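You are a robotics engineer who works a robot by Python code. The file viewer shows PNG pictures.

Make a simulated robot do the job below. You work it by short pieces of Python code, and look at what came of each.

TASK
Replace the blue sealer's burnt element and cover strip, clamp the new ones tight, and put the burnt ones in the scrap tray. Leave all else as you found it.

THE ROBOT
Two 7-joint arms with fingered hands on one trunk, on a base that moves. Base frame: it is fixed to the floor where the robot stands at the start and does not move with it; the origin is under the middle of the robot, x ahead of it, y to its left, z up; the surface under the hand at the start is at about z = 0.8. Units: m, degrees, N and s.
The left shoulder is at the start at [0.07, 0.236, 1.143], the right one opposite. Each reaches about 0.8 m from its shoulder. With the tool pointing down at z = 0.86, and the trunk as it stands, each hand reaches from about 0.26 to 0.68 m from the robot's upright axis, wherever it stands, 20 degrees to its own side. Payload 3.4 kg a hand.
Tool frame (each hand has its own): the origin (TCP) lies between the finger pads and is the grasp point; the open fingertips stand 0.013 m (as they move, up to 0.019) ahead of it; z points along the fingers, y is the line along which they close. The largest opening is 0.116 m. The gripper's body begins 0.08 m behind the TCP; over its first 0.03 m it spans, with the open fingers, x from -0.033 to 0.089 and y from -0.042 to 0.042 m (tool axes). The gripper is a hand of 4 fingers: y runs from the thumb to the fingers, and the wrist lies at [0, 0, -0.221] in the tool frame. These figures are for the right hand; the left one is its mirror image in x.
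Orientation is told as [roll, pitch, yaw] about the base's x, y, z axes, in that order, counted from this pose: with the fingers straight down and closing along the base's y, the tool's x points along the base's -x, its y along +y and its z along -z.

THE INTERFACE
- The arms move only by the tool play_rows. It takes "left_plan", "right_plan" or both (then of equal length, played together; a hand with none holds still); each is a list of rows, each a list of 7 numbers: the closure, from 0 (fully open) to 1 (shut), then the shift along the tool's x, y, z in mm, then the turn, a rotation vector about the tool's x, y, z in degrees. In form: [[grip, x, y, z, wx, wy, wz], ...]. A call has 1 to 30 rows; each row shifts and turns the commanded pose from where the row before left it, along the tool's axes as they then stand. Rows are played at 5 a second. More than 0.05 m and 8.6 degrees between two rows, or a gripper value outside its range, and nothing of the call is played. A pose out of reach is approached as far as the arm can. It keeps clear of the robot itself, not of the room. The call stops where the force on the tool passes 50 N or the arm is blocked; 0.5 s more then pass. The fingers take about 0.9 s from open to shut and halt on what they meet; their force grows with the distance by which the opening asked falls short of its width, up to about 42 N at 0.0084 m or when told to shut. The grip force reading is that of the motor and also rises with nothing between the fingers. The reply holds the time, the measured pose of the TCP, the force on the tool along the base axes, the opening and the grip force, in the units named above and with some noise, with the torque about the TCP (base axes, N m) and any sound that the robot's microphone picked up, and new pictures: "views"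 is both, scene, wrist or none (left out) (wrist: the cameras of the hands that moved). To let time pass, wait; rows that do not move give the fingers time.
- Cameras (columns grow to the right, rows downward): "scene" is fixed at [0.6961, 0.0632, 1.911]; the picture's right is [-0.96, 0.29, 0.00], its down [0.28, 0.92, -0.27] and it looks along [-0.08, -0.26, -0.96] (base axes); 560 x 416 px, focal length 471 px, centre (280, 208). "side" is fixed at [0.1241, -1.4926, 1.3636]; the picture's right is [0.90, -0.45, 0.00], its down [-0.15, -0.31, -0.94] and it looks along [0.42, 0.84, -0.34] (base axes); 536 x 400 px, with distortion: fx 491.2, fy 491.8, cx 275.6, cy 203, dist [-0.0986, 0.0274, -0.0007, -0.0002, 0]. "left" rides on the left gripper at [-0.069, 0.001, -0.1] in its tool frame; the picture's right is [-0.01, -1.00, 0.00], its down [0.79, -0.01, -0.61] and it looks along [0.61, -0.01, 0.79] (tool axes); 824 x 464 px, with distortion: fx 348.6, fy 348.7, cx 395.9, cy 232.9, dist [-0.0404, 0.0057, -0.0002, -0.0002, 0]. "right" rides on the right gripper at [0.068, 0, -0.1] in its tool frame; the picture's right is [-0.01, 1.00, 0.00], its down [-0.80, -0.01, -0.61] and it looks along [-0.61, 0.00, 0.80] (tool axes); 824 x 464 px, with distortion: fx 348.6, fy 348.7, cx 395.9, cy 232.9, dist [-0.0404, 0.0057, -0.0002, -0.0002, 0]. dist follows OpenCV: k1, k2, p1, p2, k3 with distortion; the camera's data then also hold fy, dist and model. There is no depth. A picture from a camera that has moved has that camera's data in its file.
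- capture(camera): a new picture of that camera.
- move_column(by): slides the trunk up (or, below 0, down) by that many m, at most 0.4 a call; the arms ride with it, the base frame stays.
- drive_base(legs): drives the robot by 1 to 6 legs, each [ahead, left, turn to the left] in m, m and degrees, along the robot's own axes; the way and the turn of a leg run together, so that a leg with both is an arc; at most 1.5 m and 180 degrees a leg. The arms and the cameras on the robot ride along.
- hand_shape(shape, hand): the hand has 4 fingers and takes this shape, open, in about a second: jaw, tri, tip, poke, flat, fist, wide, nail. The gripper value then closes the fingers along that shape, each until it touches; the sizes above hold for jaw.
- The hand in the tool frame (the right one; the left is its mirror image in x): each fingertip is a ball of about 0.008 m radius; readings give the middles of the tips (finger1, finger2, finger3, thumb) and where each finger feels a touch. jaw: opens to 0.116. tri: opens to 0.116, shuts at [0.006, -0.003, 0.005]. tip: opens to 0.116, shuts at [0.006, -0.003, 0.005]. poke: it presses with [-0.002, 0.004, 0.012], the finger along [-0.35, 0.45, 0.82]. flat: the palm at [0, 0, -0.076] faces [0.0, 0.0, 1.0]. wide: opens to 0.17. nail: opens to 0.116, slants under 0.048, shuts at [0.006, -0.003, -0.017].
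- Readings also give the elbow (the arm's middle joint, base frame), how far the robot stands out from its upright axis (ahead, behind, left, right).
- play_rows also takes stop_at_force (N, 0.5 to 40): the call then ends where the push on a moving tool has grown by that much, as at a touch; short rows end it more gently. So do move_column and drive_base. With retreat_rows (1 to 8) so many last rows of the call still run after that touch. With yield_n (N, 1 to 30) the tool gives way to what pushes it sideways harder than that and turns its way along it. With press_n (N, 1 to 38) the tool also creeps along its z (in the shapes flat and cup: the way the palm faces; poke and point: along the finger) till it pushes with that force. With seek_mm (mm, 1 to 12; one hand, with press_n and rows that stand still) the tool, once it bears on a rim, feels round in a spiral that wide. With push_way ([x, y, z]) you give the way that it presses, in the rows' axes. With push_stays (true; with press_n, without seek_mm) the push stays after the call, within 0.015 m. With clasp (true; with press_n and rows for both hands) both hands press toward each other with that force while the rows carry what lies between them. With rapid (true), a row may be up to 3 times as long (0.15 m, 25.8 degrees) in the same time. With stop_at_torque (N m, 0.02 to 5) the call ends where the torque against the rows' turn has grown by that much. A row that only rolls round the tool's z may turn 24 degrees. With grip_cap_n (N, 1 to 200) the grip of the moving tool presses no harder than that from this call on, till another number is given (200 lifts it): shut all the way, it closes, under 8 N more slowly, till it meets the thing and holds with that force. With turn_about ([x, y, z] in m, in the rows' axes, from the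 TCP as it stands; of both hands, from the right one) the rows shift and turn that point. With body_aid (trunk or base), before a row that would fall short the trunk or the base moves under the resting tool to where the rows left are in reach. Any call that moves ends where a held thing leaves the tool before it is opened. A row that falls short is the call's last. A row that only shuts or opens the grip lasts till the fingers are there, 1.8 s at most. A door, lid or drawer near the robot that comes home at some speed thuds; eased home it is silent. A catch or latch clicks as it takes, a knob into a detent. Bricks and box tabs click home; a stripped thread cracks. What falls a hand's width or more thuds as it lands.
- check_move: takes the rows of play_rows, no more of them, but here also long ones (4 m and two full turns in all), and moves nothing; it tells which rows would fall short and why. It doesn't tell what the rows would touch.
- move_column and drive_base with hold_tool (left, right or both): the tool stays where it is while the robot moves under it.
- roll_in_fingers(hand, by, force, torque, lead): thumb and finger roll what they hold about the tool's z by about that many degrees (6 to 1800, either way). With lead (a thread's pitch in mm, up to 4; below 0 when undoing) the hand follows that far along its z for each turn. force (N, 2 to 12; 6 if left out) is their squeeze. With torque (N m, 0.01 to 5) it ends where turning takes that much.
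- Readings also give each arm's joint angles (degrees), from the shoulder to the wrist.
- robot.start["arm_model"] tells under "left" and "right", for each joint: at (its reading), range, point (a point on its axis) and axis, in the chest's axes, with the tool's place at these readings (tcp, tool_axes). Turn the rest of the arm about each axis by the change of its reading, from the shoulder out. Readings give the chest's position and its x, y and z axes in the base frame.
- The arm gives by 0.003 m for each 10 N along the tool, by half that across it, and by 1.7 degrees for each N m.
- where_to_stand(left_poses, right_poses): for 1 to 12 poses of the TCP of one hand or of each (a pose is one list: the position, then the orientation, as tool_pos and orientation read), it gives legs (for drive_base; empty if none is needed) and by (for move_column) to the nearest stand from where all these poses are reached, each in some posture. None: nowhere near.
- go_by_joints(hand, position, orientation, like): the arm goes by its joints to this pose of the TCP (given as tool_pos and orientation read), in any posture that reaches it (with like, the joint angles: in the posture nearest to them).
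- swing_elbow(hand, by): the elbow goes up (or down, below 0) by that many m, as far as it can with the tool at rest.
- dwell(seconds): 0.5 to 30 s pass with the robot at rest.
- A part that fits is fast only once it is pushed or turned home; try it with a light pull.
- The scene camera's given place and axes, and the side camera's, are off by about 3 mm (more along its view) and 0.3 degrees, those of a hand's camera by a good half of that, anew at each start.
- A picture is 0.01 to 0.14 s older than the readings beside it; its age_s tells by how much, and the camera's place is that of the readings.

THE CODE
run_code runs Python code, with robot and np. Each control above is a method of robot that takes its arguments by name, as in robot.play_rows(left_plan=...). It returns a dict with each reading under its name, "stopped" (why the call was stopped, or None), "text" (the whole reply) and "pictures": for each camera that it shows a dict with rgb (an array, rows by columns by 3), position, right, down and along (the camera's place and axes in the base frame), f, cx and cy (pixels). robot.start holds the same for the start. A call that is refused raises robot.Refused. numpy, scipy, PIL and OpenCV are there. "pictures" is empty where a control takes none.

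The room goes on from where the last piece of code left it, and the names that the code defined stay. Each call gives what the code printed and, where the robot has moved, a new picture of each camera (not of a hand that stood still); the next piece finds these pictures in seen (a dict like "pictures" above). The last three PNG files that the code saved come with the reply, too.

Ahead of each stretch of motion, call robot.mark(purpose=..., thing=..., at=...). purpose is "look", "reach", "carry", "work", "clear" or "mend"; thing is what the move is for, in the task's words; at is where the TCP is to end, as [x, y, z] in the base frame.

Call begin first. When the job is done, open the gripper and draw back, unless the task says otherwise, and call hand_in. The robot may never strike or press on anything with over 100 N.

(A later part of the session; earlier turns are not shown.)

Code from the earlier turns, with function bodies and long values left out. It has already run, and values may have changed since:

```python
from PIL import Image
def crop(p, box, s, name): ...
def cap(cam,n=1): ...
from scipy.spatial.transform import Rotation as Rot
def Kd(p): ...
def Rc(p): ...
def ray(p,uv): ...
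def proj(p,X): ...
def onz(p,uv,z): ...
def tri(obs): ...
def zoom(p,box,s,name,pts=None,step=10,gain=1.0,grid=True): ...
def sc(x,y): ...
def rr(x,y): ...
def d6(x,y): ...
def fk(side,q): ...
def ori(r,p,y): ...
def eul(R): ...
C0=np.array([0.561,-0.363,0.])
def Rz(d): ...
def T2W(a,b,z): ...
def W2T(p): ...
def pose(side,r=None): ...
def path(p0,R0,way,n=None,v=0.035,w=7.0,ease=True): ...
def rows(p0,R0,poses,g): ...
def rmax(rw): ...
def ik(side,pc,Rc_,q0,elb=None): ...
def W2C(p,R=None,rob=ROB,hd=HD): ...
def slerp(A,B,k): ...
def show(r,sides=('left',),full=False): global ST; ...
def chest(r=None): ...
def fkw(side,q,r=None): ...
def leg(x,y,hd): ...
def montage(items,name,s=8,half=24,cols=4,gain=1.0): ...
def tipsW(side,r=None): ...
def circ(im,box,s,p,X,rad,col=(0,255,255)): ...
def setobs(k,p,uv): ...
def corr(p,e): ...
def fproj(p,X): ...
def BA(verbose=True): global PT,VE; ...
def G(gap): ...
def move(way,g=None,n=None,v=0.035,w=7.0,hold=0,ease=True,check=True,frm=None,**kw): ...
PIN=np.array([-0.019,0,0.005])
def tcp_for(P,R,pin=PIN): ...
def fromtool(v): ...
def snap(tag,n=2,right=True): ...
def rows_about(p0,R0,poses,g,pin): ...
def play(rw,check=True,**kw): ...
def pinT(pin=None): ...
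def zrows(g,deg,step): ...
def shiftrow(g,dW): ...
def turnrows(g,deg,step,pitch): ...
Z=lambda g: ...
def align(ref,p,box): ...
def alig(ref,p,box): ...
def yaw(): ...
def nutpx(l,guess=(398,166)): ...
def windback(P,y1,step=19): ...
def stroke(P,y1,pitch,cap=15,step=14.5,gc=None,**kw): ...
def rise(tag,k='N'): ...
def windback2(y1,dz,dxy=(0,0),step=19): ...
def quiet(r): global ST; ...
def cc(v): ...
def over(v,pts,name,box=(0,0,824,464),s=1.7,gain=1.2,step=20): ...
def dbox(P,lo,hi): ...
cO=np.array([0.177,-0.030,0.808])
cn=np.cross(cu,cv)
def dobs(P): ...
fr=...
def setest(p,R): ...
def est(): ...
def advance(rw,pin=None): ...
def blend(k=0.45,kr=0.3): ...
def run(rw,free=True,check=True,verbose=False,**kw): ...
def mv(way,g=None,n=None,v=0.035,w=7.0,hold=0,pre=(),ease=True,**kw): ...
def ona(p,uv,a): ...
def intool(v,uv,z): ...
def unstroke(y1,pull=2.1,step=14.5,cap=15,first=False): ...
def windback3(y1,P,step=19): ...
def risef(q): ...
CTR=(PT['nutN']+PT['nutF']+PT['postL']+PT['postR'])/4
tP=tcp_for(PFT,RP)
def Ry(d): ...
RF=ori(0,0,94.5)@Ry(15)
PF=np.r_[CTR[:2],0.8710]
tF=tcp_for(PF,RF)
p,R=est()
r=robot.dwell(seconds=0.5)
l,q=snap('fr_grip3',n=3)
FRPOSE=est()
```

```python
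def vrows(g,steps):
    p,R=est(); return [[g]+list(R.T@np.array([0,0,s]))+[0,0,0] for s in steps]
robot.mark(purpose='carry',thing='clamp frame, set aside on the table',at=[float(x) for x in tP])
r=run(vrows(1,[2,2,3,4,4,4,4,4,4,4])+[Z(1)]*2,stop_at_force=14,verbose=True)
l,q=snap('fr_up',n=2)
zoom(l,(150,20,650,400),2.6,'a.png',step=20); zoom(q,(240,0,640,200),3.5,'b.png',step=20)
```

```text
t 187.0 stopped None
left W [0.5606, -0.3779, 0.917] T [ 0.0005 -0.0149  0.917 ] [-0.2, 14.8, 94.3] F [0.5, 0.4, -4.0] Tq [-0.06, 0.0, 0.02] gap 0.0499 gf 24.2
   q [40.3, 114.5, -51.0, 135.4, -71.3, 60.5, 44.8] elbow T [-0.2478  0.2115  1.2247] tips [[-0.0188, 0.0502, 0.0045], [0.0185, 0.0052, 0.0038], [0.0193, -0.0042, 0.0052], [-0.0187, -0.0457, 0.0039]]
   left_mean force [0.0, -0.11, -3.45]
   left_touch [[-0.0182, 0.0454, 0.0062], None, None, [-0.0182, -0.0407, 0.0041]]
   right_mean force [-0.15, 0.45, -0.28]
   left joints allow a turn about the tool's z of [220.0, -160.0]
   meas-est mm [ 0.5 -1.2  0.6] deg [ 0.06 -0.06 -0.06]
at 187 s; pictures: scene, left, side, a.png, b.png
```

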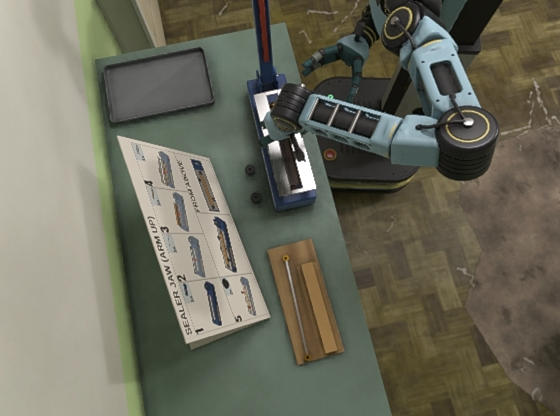

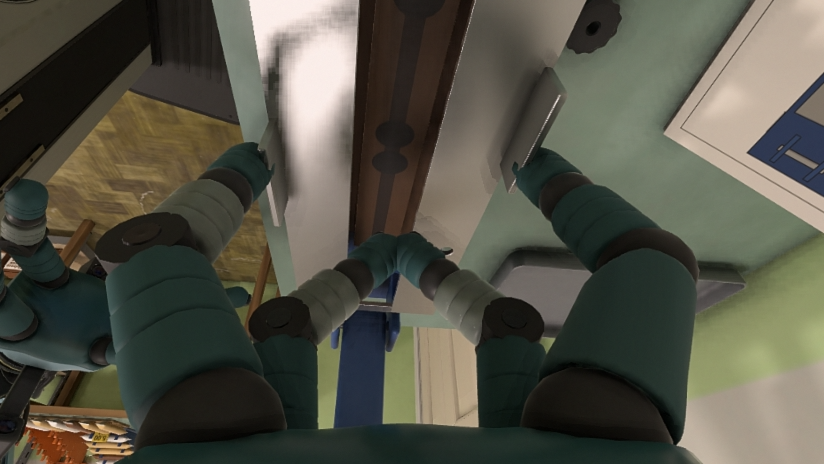

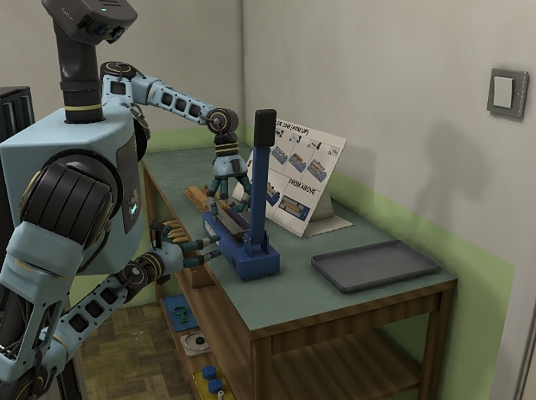

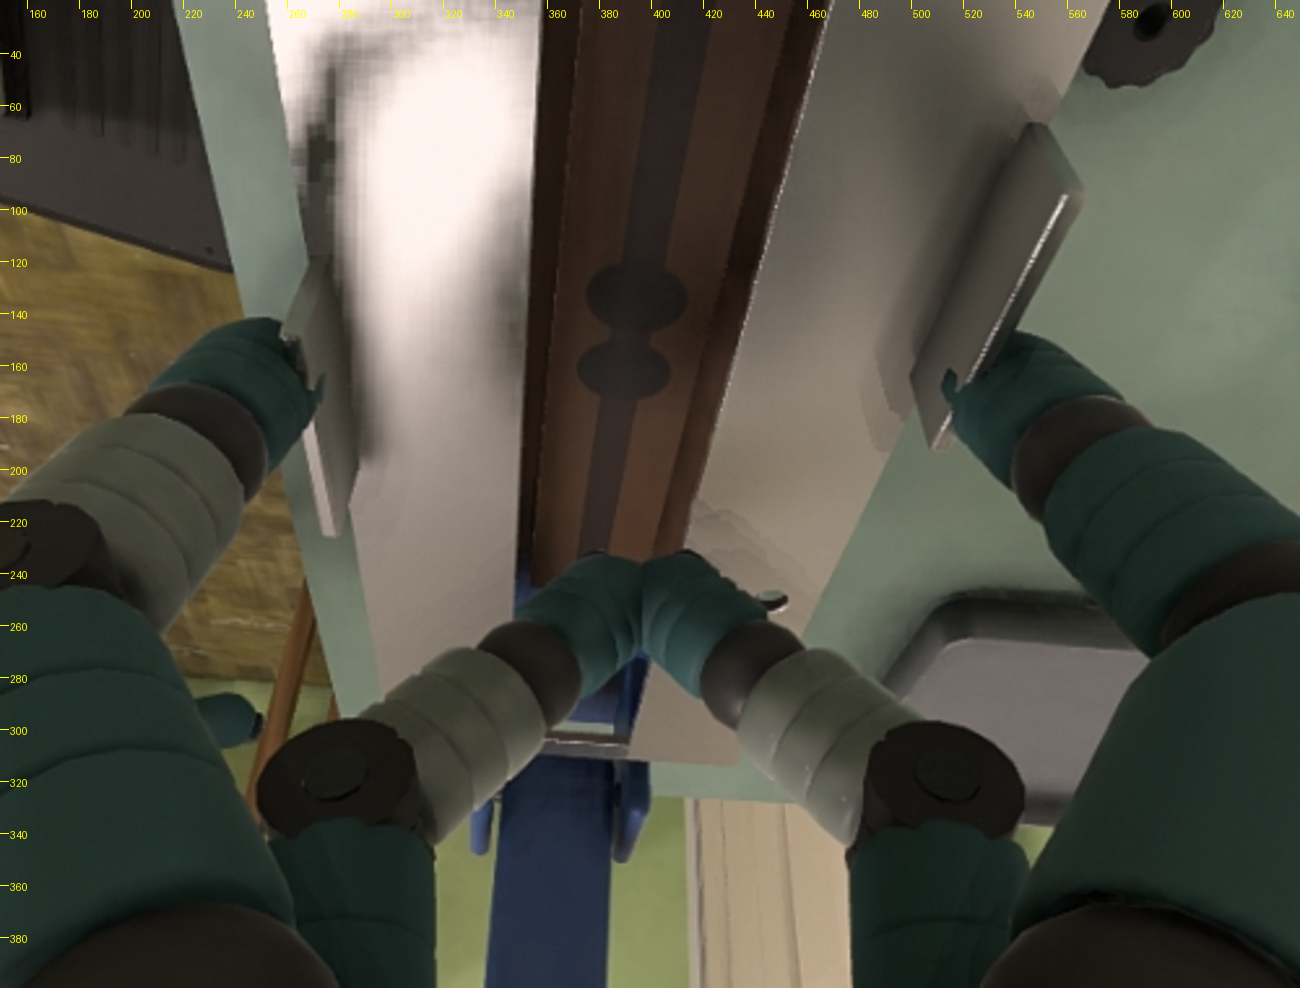

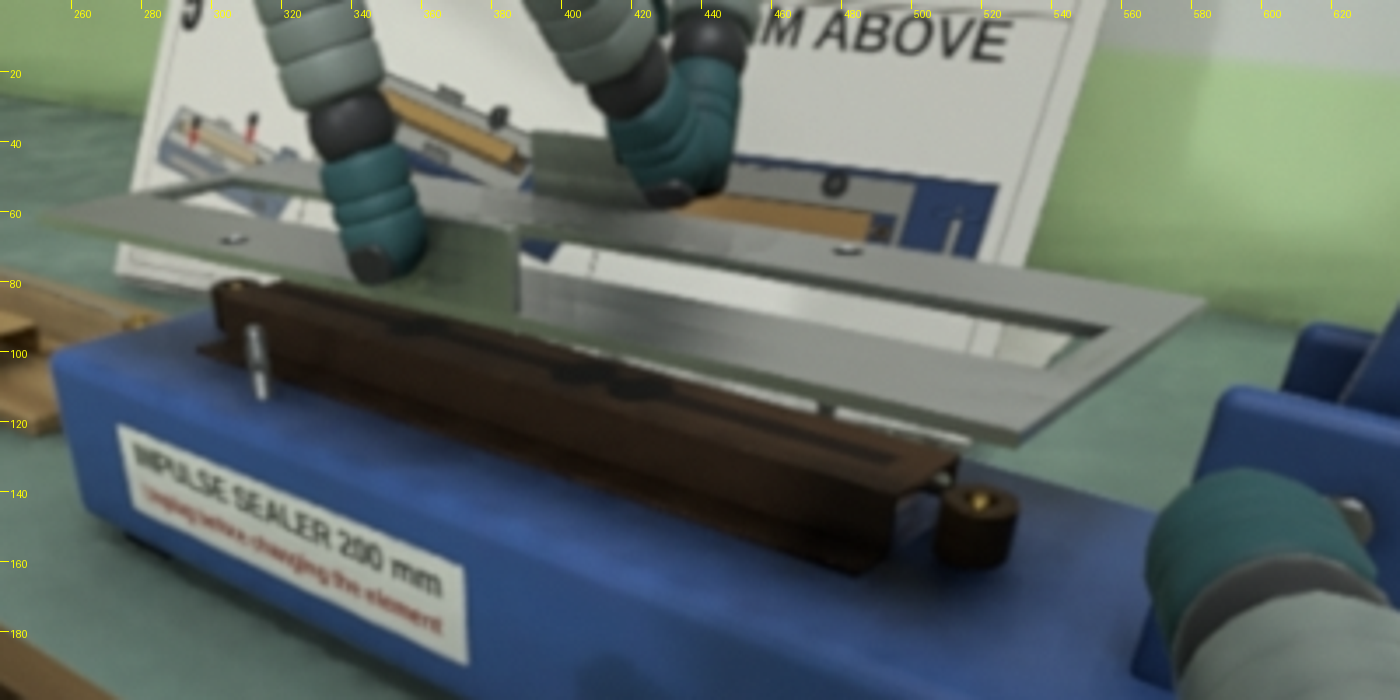

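```python
def handballs(gap):
    y=gap/2+0.008; yk=0.045+(y-0.023)*0.43; B=[]
    for sx in(-1,1):
        for sy in(-1,1):
            B+=[[sx*.019,sy*y,0.005,0.0085],[sx*.019,sy*(y+yk)/2,-0.017,0.01],[sx*.019,sy*yk,-0.04,0.013],[sx*.019,sy*(yk+0.03)/2,-0.062,0.013],[sx*.015,sy*0.022,-0.09,0.022]]
    B+=[[-0.069,0,-0.105,0.025],[0.04,0,-0.115,0.02],[0,0,-0.14,0.045],[0,0,-0.18,0.04],[0,0,-0.221,0.06]]
    return np.array(B)
def TT(P): return (np.atleast_2d(P)-C0)@Rz(3.5).T
def hclear(p,R,gap): B=handballs(gap); return (dobs(TT(p+B[:,:3]@R.T))-B[:,3]).min()
p0f,R0f=FRPOSE; FRT=(np.array([T2W(-0.003+y,0.0034+x,0.8585) for x,y,_ in fr])-p0f)@R0f   # frame outline in the tool frame
res=[]
for yw in (176.5,180.5,184.5,188.5):
    R=ori(0,0,yw)@Ry(15)
    for a in np.arange(0.21,0.285,0.01):
        for b in np.arange(-0.11,-0.08,0.002):
            t=tcp_for(T2W(a,b,0.8145),R); d=min(hclear(t+[0,0,u],R,0.095) for u in (0,0.02,0.04,0.07,0.1)); res.append((d,dobs(TT(t+FRT@R.T)).min(),a,b,yw))
res.sort(reverse=True); print(np.array(res[:8]))
for a in (0.23,0.25): print(np.array([x for x in res if abs(x[2]-a)<1e-3][:2]))
```

```text
[[  0.0089   0.0191   0.28    -0.096  188.5   ]
 [  0.0083   0.0239   0.28    -0.096  184.5   ]
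 [  0.0073   0.0162   0.28    -0.096  180.5   ]
 [  0.0072   0.0171   0.27    -0.098  188.5   ]
 [  0.0072   0.0171   0.28    -0.098  188.5   ]
 [  0.007    0.0211   0.28    -0.094  188.5   ]
 [  0.0069   0.0086   0.28    -0.096  176.5   ]
 [  0.0065   0.0259   0.27    -0.098  184.5   ]]
[[  0.0045   0.0242   0.23    -0.1    184.5   ]
 [  0.0041   0.0155   0.23    -0.1    180.5   ]]
[[  0.0057   0.0259   0.25    -0.098  184.5   ]
 [  0.0052   0.0158   0.25    -0.1    188.5   ]]
at 187 s; pictures: none, as the robot has not moved
```

```python
def RFy(yw): return ori(0,0,yw)@Ry(15)
def wp(a,b,z,R,pin=None): return (tcp_for(T2W(a,b,z),R,PIN if pin is None else pin),R)
way=[wp(0.05,0.0,0.918,RFy(102)),wp(0.11,-0.035,0.918,RFy(140)),wp(0.17,-0.085,0.905,RFy(176)),wp(0.225,-0.098,0.885,RFy(184.5)),wp(0.25,-0.098,0.855,RFy(184.5))]
p,R=est(); ps=path(p,R,way,v=0.025,w=6)
print(len(ps),np.array([[dobs(TT(p+FRT@R.T)).min(),hclear(p,R,0.086)] for p,R in ps]).T)
mv(way,v=0.025,w=6,hold=1,verbose=True)
l,q=snap('fr_hover',n=2); Image.fromarray(l['rgb']).save('a.png')
w=cc(l); over(l,[T2W(0.177,-0.03,0.808),T2W(0.15,-0.17,0.823),T2W(0.25,-0.172,0.823),T2W(0.3,-0.173,0.823),T2W(0.4,-0.175,0.823),T2W(0.373,-0.0005,0.803),T2W(0.275,-0.0152,0.803),T2W(0.2535,-0.0195,0.938)],'a.png',gain=1.5)
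```

```text
22 [[0.0101 0.0079 0.0052 0.016  0.0354 0.0475 0.0475 0.0474 0.0474 0.0474 0.0411 0.0357 0.0317 0.0289 0.0273 0.0264 0.0264 0.0277 0.0297 0.0304 0.0294 0.0281]
 [0.0455 0.0498 0.0524 0.0525 0.0525 0.0525 0.0525 0.0529 0.055  0.0558 0.0499 0.045  0.0405 0.0357 0.0302 0.024  0.0165 0.009  0.0086 0.0053 0.0077 0.0076]]
t 192.2 stopped None
left W [0.821, -0.474, 0.8651] T [ 0.2663 -0.0949  0.8651] [0.3, 15.1, -175.3] F [0.1, 0.2, -3.9] Tq [0.04, -0.01, -0.04] gap 0.0499 gf 25.2
   q [55.2, 43.1, -47.1, 79.4, -128.9, 90.6, 136.1] elbow T [-0.0419  0.0665  1.0343] tips [[-0.0188, 0.0502, 0.0045], [0.0185, 0.0052, 0.0038], [0.0193, -0.0042, 0.0052], [-0.0187, -0.0457, 0.0039]]
   left_touch [[-0.018, 0.0447, 0.0054], None, None, [-0.0181, -0.0414, 0.0041]]
   left joints allow a turn about the tool's z of [310.0, -50.0]
   meas-est mm [-0.6  0.7  0.4] deg [-0.28 -0.12  0.12]
at 192 s; pictures: scene, left, side, a.png
```

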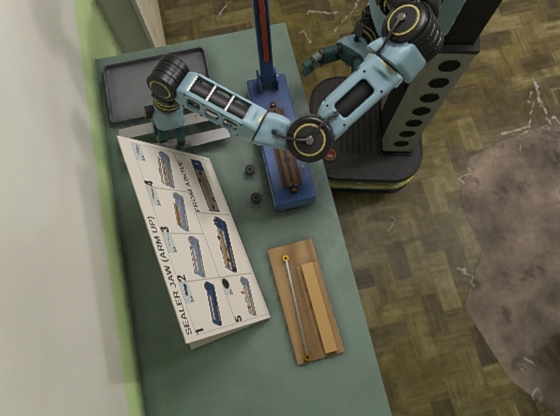

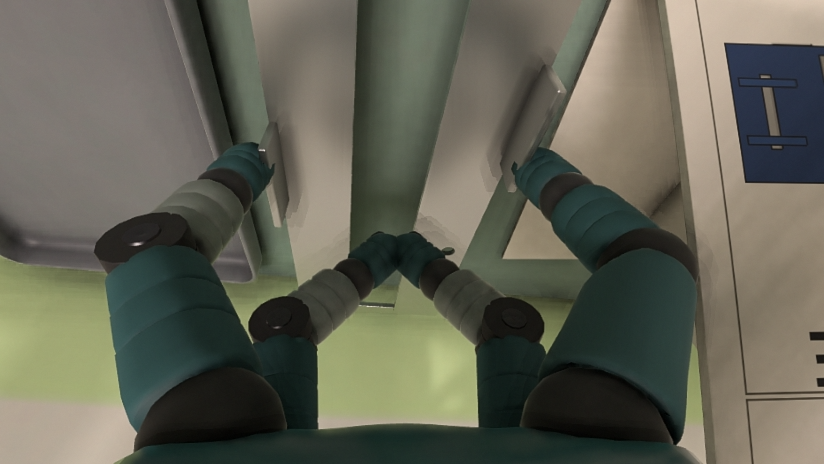

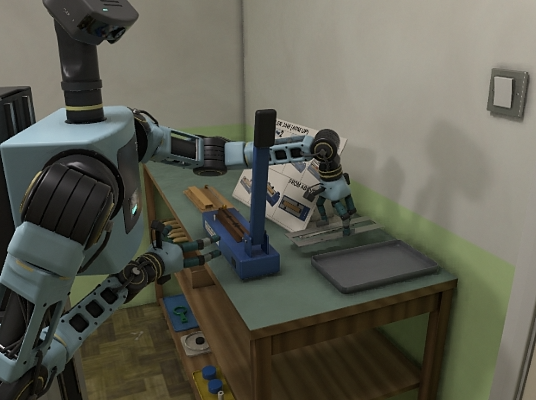

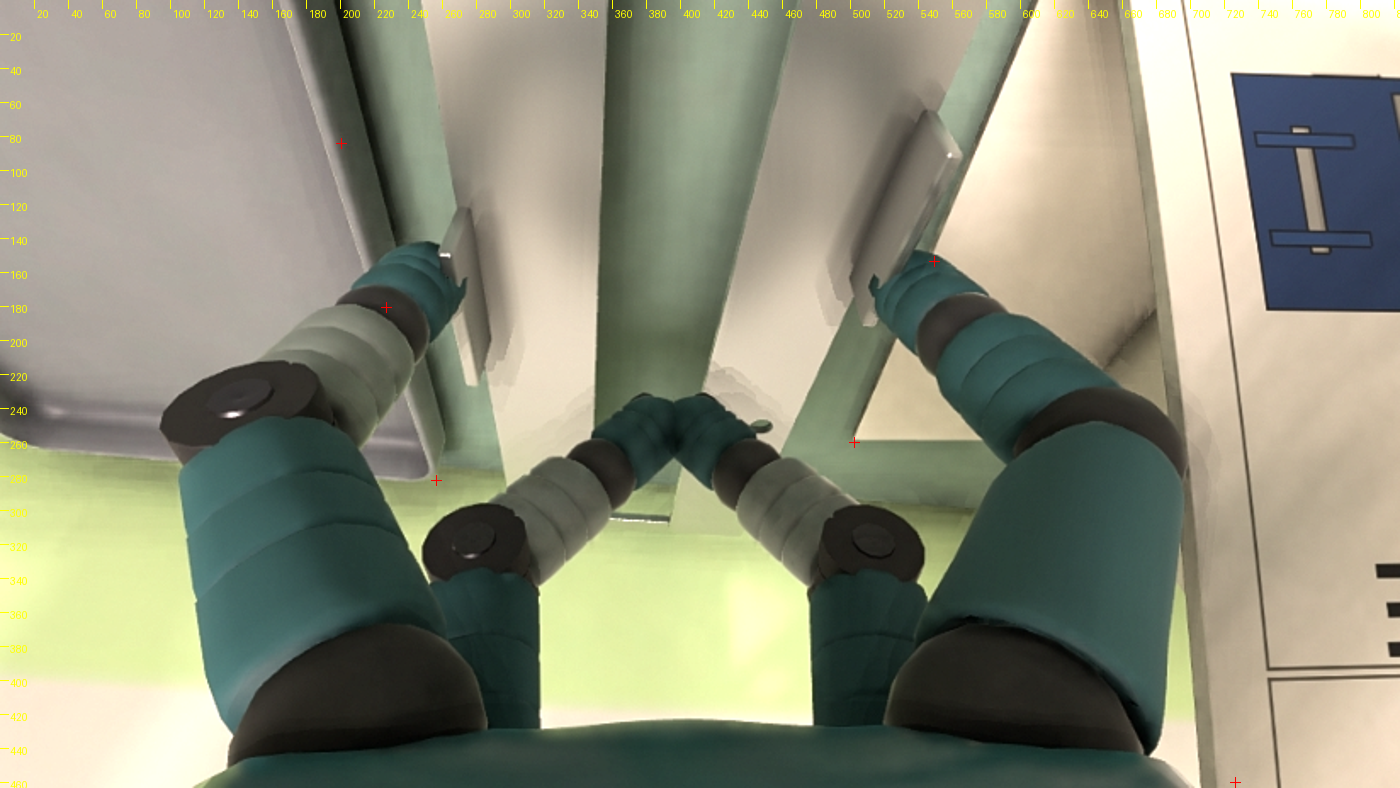

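```python
def onplane(p,uv,O,n):
    o,v=ray(p,uv); o=W2T(o); v=Rz(3.5)@v; return o+v*((O-o)@n)/(v@n)
print('card edge',[onplane(w,uv,cO,cn) for uv in[(664,0),(692,200),(708,460)]])
print('tray rim inner/outer',[W2T(onz(w,uv,0.822)) for uv in[(165,0),(171,0),(205,145),(250,268)]],'foot',[W2T(onz(w,uv,0.803)) for uv in[(187,0),(228,145),(259,255)]])
p,R=pose('left'); print('thumb knuckle',W2T(p+R@[-0.019,-0.056,-0.04]),'finger tip',W2T(p+R@[-0.019,0.05,0.005]))
```

```text
card edge [array([ 0.1951, -0.033 ,  0.8374]), array([ 0.223 , -0.0275,  0.8852]), array([ 0.2541, -0.024 ,  0.938 ])]
tray rim inner/outer [array([ 0.2226, -0.1759,  0.822 ]), array([ 0.2224, -0.174 ,  0.822 ]), array([ 0.2802, -0.1784,  0.822 ]), array([ 0.3826, -0.1767,  0.822 ])] foot [array([ 0.2294, -0.1782,  0.803 ]), array([ 0.2953, -0.1774,  0.803 ]), array([ 0.3956, -0.1773,  0.803 ])]
thumb knuckle [ 0.2299 -0.0434  0.8985] finger tip [ 0.2565 -0.1469  0.8556]
at 192 s; pictures: none, as the robot has not moved
```

```python
RP=RFy(184.5)
mv([wp(0.25,-0.1015,0.842,RP),wp(0.25,-0.102,0.821,RP)],v=0.012,n=4)
r=run(vrows(1,[-1.5]*8),stop_at_force=3.5,verbose=True)
r=robot.dwell(seconds=0.5); show(r); print(pinT())
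l,q=snap('fr_down',n=2); zoom(l,(0,0,824,464),1.7,'a.png',step=20,gain=1.5)
```

```text
t 193.7 None pin [ 250.  -101.9  819.4] [0.3, 15.1, -175.3] F [1.0, -0.9, -2.6] Tq [-0.02, -0.07, 0.01] gf 25.0 q4 76.6 []
   meas-est mm [-0.   0.1 -1.5] deg [-0.28 -0.12  0.12]
t 195.6 stopped stopped in row 7 (left hand): the force on the tool changed by as much as was asked; the commanded pose now lies on the row's line, as far along as the tool got
left W [0.8215, -0.48, 0.8245] T [ 0.2672 -0.1009  0.8245] [0.4, 15.0, -175.3] F [0.0, 0.2, -2.2] Tq [-0.09, -0.02, 0.0] gap 0.0498 gf 24.8
   q [52.3, 41.3, -48.5, 76.1, -130.7, 85.4, 136.1] elbow T [-0.0461  0.0595  1.0209] tips [[-0.0188, 0.0502, 0.0045], [0.0185, 0.0052, 0.0038], [0.0193, -0.0042, 0.0052], [-0.0187, -0.0457, 0.0039]]
   left_touch [[-0.018, 0.0465, 0.004], None, None, [-0.0187, -0.0406, 0.0042]]
   left joints allow a turn about the tool's z of [310.0, -50.0]
   stopped in row 7 (left hand) the force on the tool changed by as much as was asked; the commanded pose now lies on the row's line, as far along as the tool got
t 196.1 stopped None
left W [0.8216, -0.48, 0.8246] T [ 0.2673 -0.1009  0.8246] [0.4, 15.0, -175.3] F [0.2, 0.3, -1.8] Tq [-0.08, -0.02, -0.02] gap 0.0498 gf 24.4
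   q [52.3, 41.3, -48.6, 76.1, -130.8, 85.4, 136.1] elbow T [-0.0461  0.0595  1.0209] tips [[-0.0188, 0.0502, 0.0045], [0.0185, 0.0052, 0.0038], [0.0193, -0.0042, 0.0052], [-0.0187, -0.0457, 0.0039]]
   left_mean force [-0.25, 0.01, -1.62]
   left_touch [[-0.018, 0.046, 0.0049], None, None, [-0.0188, -0.0405, 0.0037]]
   right_mean force [0.39, 0.19, 0.19]
[ 250.3775 -103.3401  814.8529]
at 196 s; pictures: scene, left, side, a.png
```

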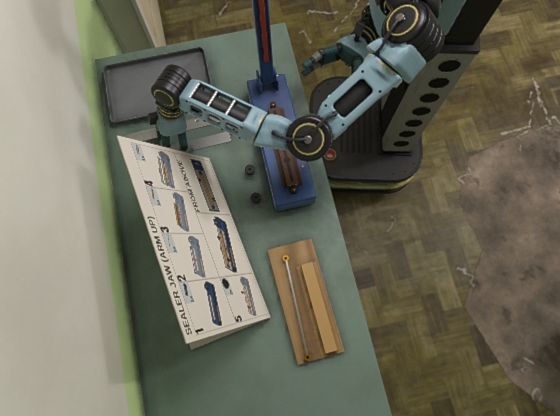

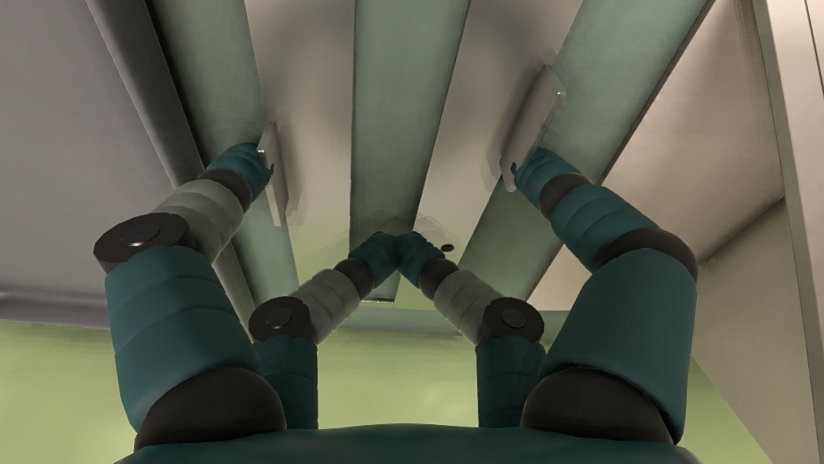

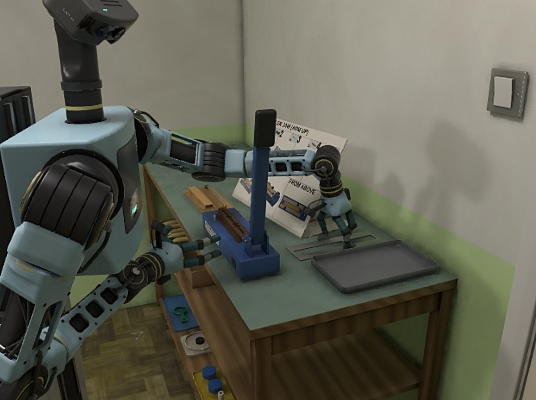

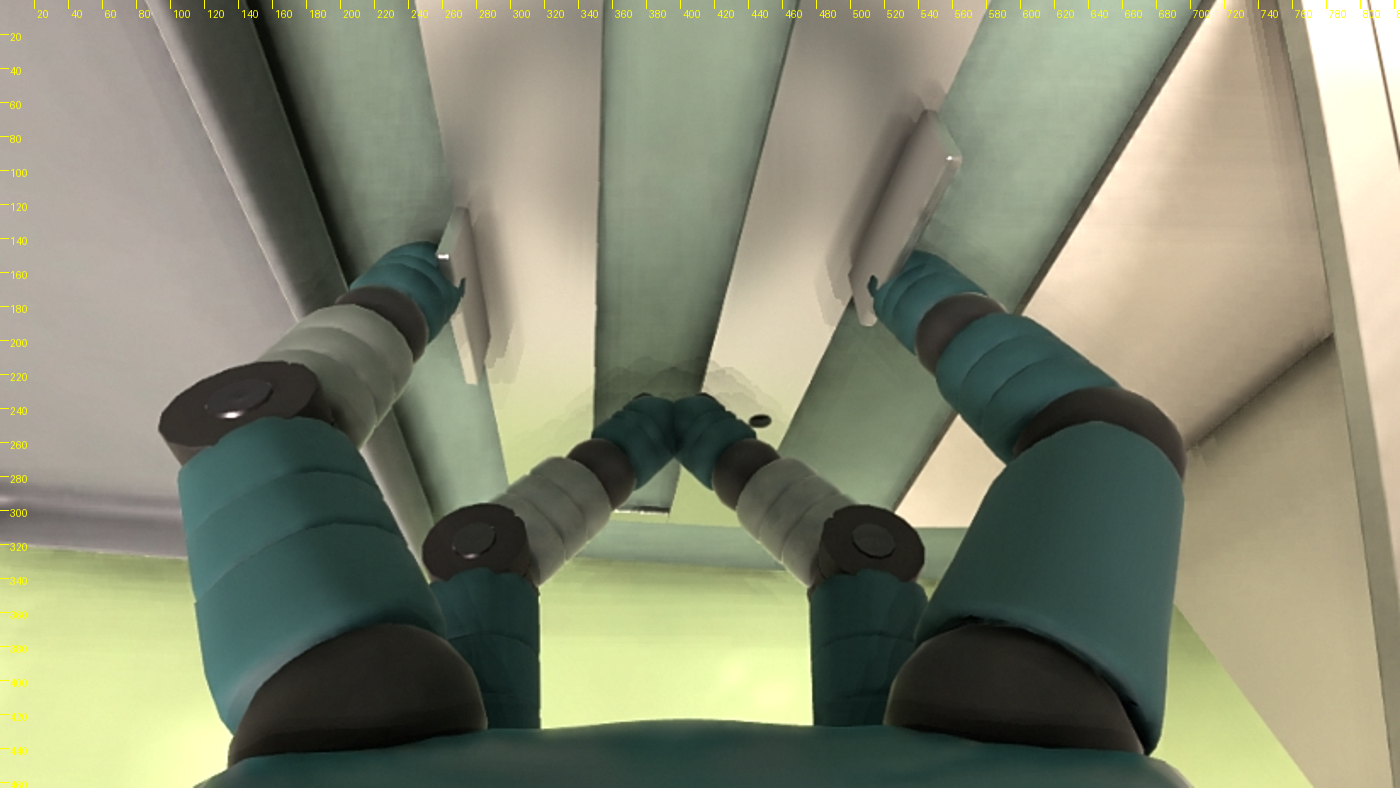

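```python
blend(0.4); FRTAB=est(); print(W2T(FRTAB[0]))
p,R=est(); GW=G(0.096)
robot.mark(purpose='clear',thing='clamp frame, let go',at=[float(x) for x in p+[0,0,0.03]])
r=run([Z(GW)]+vrows(GW,[8,12,8]),verbose=True)
l,q=snap('fr_left',n=2); FRTABVIEW=l
def RS(yw,t=20): return ori(0,0,yw)@Ry(t)
PS=np.array([-0.0029,0.030,0.8675]); tS=wp(*PS,RS(86.5))
robot.mark(purpose='reach',thing='burnt cover strip',at=[float(x) for x in tS[0]])
way=[wp(0.225,-0.106,0.87,RS(183,15)),wp(0.16,-0.09,0.905,RS(165,16)),wp(0.06,-0.01,0.915,RS(115,18)),wp(PS[0],PS[1],0.893,RS(86.5))]
p,R=est(); ps=path(p,R,way,v=0.035,w=7); print(len(ps),np.array([hclear(p,R,0.06) for p,R in ps]))
mv(way,g=([0,0.2,1],[GW,G(0.05),G(0.038)]),hold=1)
l,q=snap('st_pre',n=2)
over(l,[PT[k] for k in('postR','blob1','blob2','blob3','stNR','stFR')],'a.png',box=(100,0,700,400),s=2.2,gain=1.4); zoom(q,(260,20,660,220),3.5,'b.png',step=20,gain=1.3)
```

```text
meas-est mm [ 0.4 -1.3  0.1] deg [-0.3   0.01  0.06]
[ 0.267  -0.1001  0.8245]
t 200.4 stopped None
left W [0.821, -0.4798, 0.852] T [ 0.2666 -0.1007  0.852 ] [0.3, 15.0, -175.3] F [-0.9, 0.0, -0.3] Tq [-0.03, 0.02, 0.0] gap 0.0976 gf 0.1
   q [54.4, 42.0, -47.7, 78.0, -129.7, 88.9, 136.2] elbow T [-0.0429  0.0606  1.0308] tips [[-0.019, 0.0563, 0.0047], [0.0185, 0.0561, 0.0041], [0.0185, -0.0562, 0.0044], [-0.0179, -0.0552, 0.005]]
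   left joints allow a turn about the tool's z of [310.0, -50.0]
   meas-est mm [-0.4 -0.6 -0.5] deg [-0.11  0.01  0.07]
18 [0.0193 0.0189 0.0261 0.0336 0.0392 0.0457 0.0528 0.0603 0.0569 0.0516 0.0494 0.0495 0.0492 0.0468 0.0427 0.0376 0.0323 0.0275]
t 204.4 None pin [ -2.9  30.4 894.9] [0.2, 19.9, 86.4] F [0.5, 0.4, 0.4] Tq [0.0, 0.04, -0.01] gf 0.1 q4 129.3 []
   meas-est mm [0.  0.4 1.9] deg [ 0.11  0.18 -0.17]
at 204 s; pictures: scene, right, left, side, a.png, b.png
```

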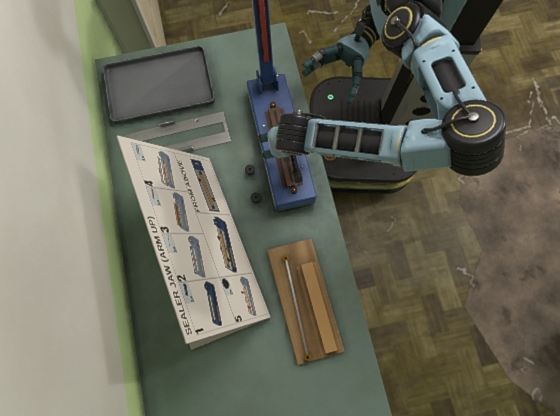

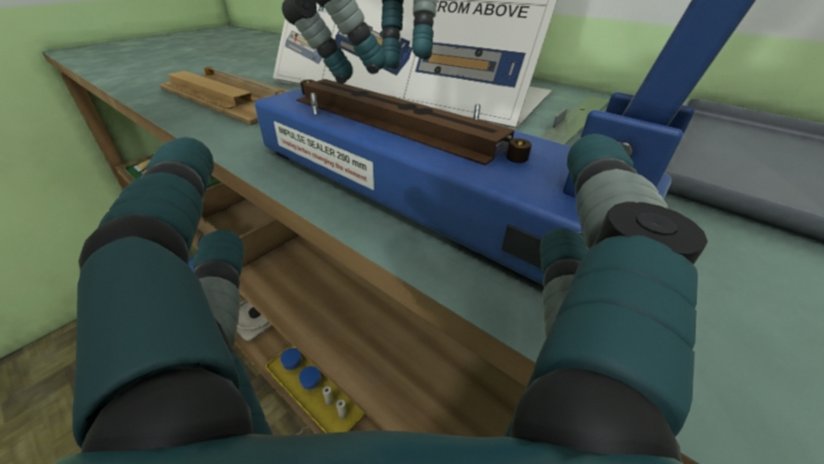

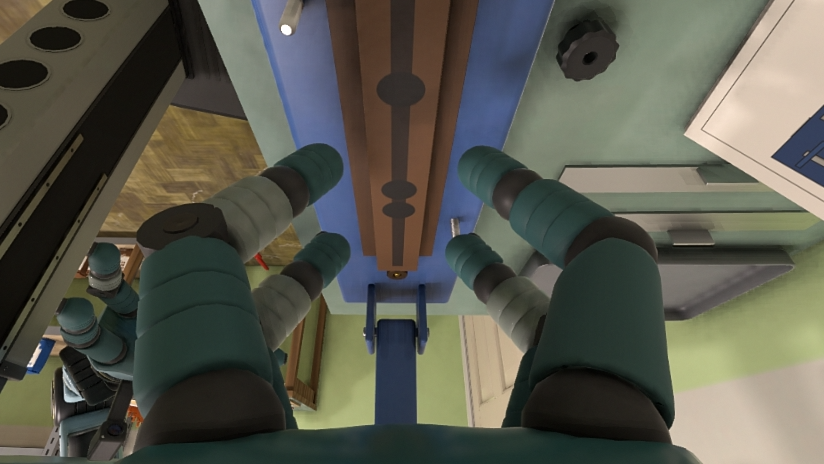

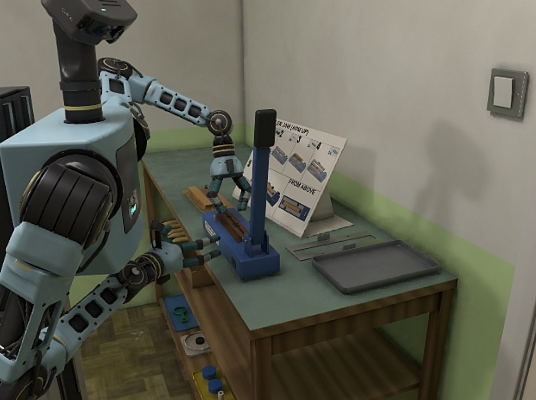

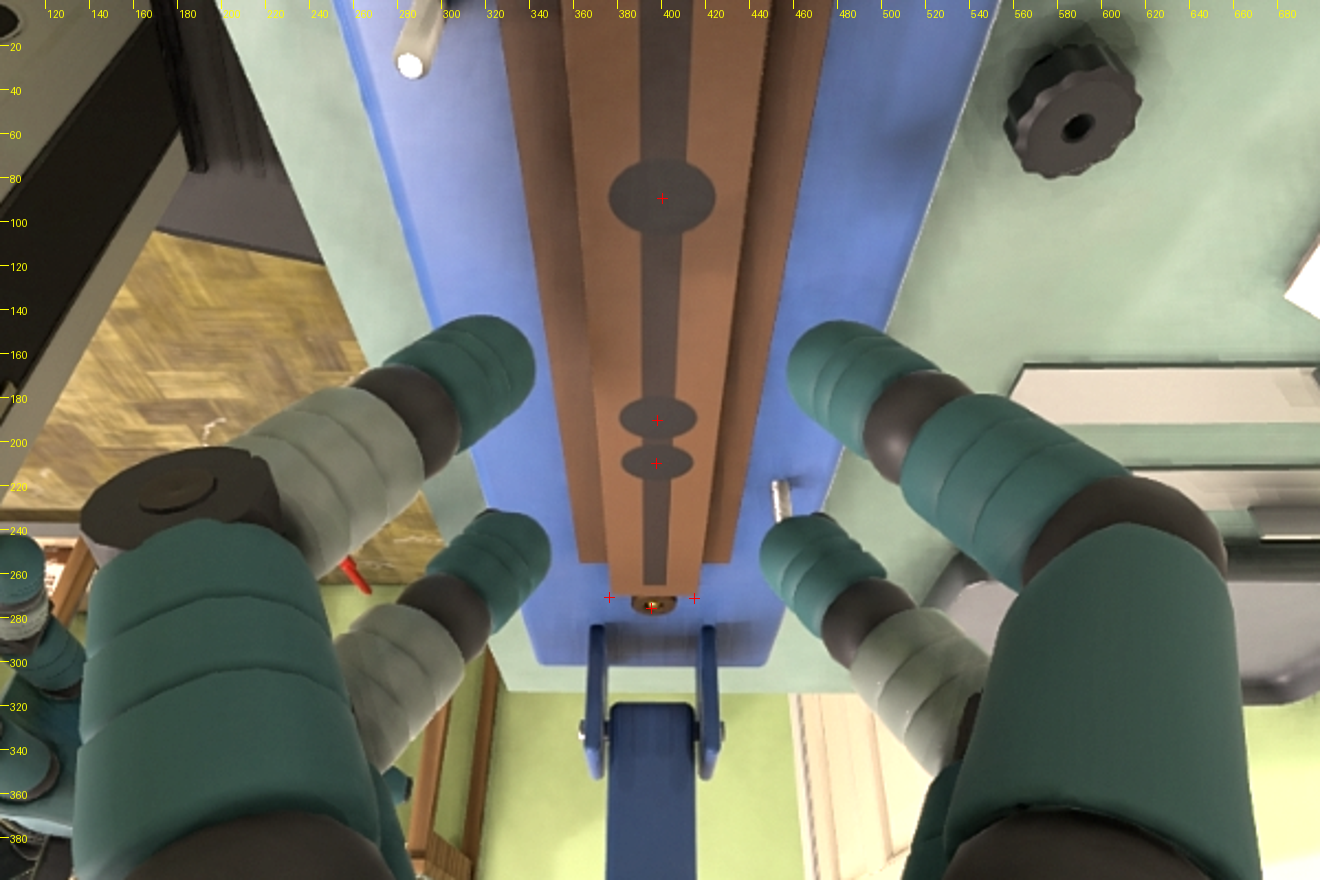

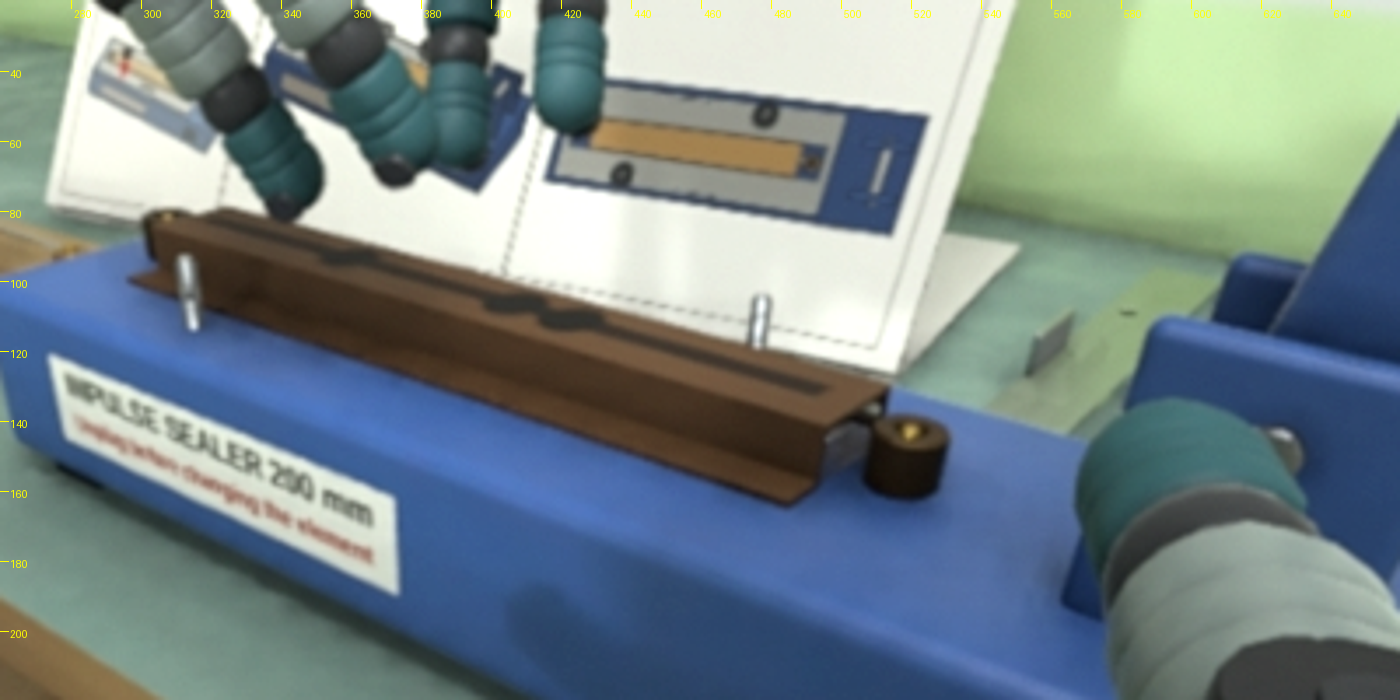

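```python
STPRE=l
mv([wp(PS[0],PS[1],0.8680,RS(86.5))],v=0.01,n=3)
r=run([Z(1)]*4,free=False,grip_cap_n=10,verbose=True)
l,q=snap('st_grip',n=1); zoom(q,(260,20,660,220),3.5,'b.png',step=20,gain=1.3)
```

```text
t 205.5 None pin [ -2.   31.1 868.9] [0.3, 19.8, 86.5] F [0.2, -0.4, 0.2] Tq [0.04, -0.01, 0.0] gf 0.1 q4 128.3 []
   meas-est mm [0.9 1.  0.8] deg [ 0.22  0.27 -0.1 ]
t 207.3 stopped None
left W [0.5597, -0.3476, 0.8808] T [-0.0022  0.0153  0.8808] [0.3, 19.7, 86.5] F [0.6, 0.3, 0.3] Tq [0.0, -0.01, 0.01] gap 0.0171 gf 0.0
   q [37.5, 115.7, -59.9, 128.4, -64.4, 53.9, 21.4] elbow T [-0.2447  0.2083  1.2258] tips [[-0.0193, 0.0224, 0.0041], [0.018, 0.0055, 0.0048], [0.0187, -0.0087, 0.0054], [-0.0181, -0.021, 0.0038]]
   left_mean force [-0.2, -0.14, -0.02]
   right_mean force [0.28, 0.11, 0.13]
   left joints allow a turn about the tool's z of [190.0, -200.0]
at 207 s; pictures: scene, left, side, b.png
```

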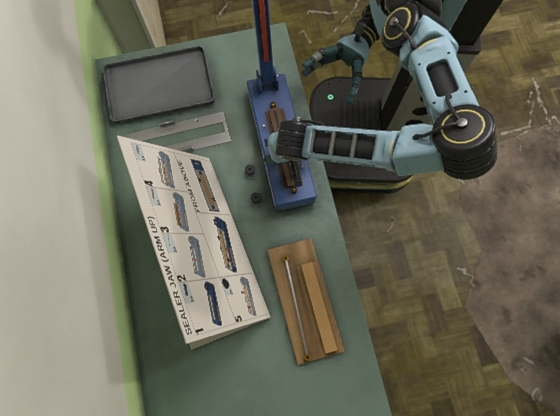

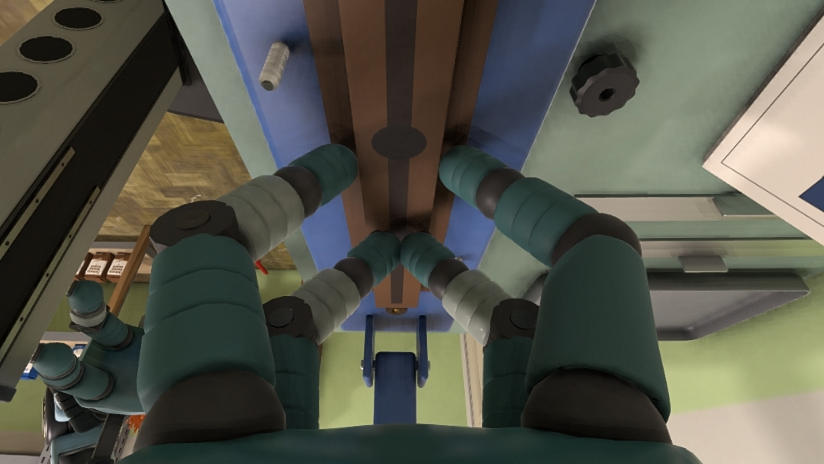

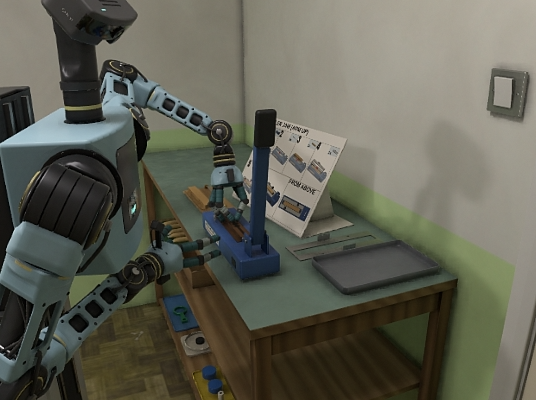

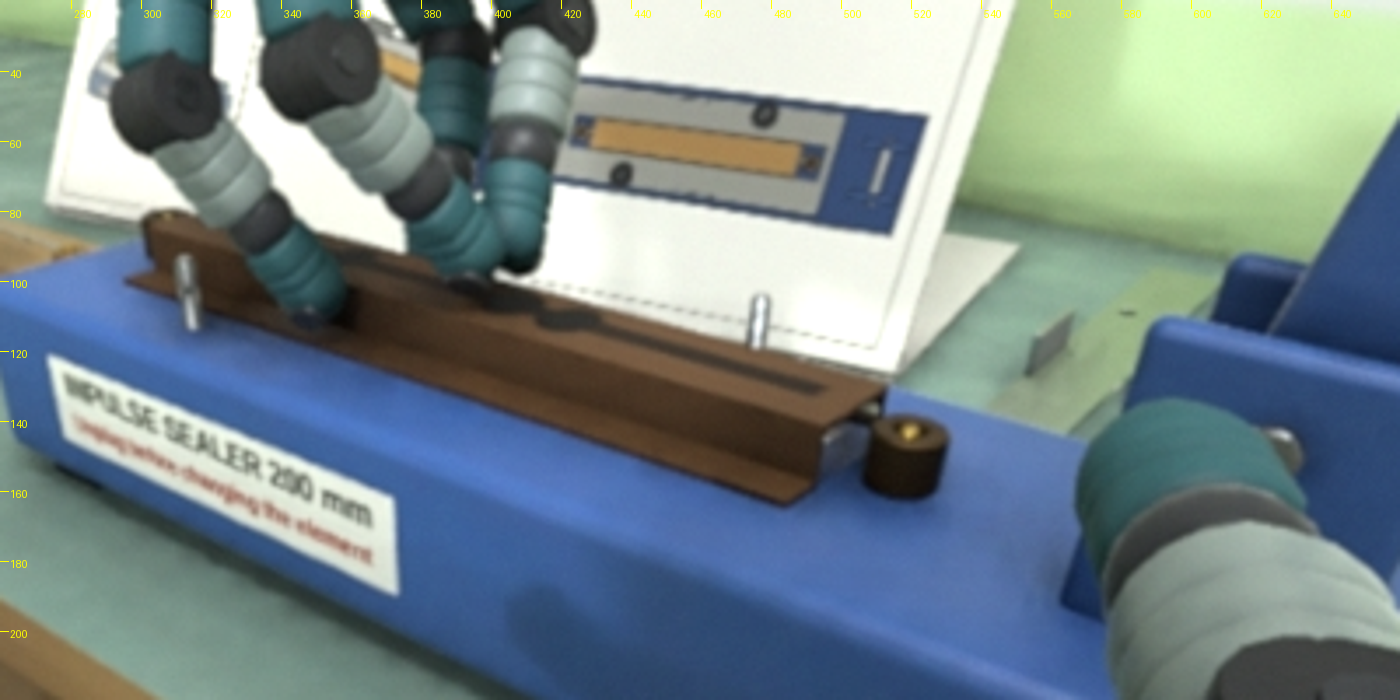

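```python
r=robot.dwell(seconds=0.6); show(r)
if r['left_grasp_force']>5:
    robot.mark(purpose='carry',thing='burnt cover strip, to the scrap tray',at=[float(x) for x in wp(0.225,-0.275,0.817,RS(172))[0]])
    r=run(vrows(1,[3,5,8,10,10]),verbose=True)
l,q=snap('st_up',n=2); zoom(q,(240,0,640,200),3.5,'b.png',step=20,gain=1.3)
```

```text
t 207.9 stopped None
left W [0.5596, -0.3477, 0.881] T [-0.0023  0.0152  0.881 ] [0.3, 19.7, 86.5] F [1.3, 0.5, 1.0] Tq [0.0, 0.01, 0.0] gap 0.0175 gf 9.9
   q [37.5, 115.7, -59.8, 128.4, -64.4, 53.9, 21.4] elbow T [-0.2447  0.2083  1.2258] tips [[-0.0192, 0.0194, 0.0041], [0.0201, 0.0038, 0.0041], [0.0198, -0.0069, 0.0037], [-0.0178, -0.019, 0.0043]]
   left_mean force [-0.19, 0.08, 0.35]
   left_touch [[-0.0188, 0.0126, 0.0047], None, None, [-0.0187, -0.0137, 0.0044]]
   right_mean force [0.21, 0.26, 0.17]
t 209.6 stopped None
left W [0.5596, -0.3477, 0.9155] T [-0.0023  0.0152  0.9155] [0.2, 19.7, 86.5] F [-0.9, 1.1, 0.1] Tq [-0.04, -0.03, 0.01] gap 0.0119 gf 10.2
   q [40.3, 118.9, -56.0, 129.4, -60.0, 59.0, 21.4] elbow T [-0.2599  0.2038  1.2353] tips [[-0.0187, 0.0109, 0.0024], [0.0191, 0.0034, 0.0048], [0.0198, -0.0069, 0.0037], [-0.0184, -0.0146, 0.0019]]
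   left_touch [[-0.0209, 0.0118, 0.0098], None, None, [-0.0216, -0.0153, 0.0108]]
   left joints allow a turn about the tool's z of [200.0, -190.0]
   meas-est mm [ 0.2  0.9 -0.1] deg [ 0.25  0.09 -0.04]
at 210 s; pictures: scene, left, side, b.png
```

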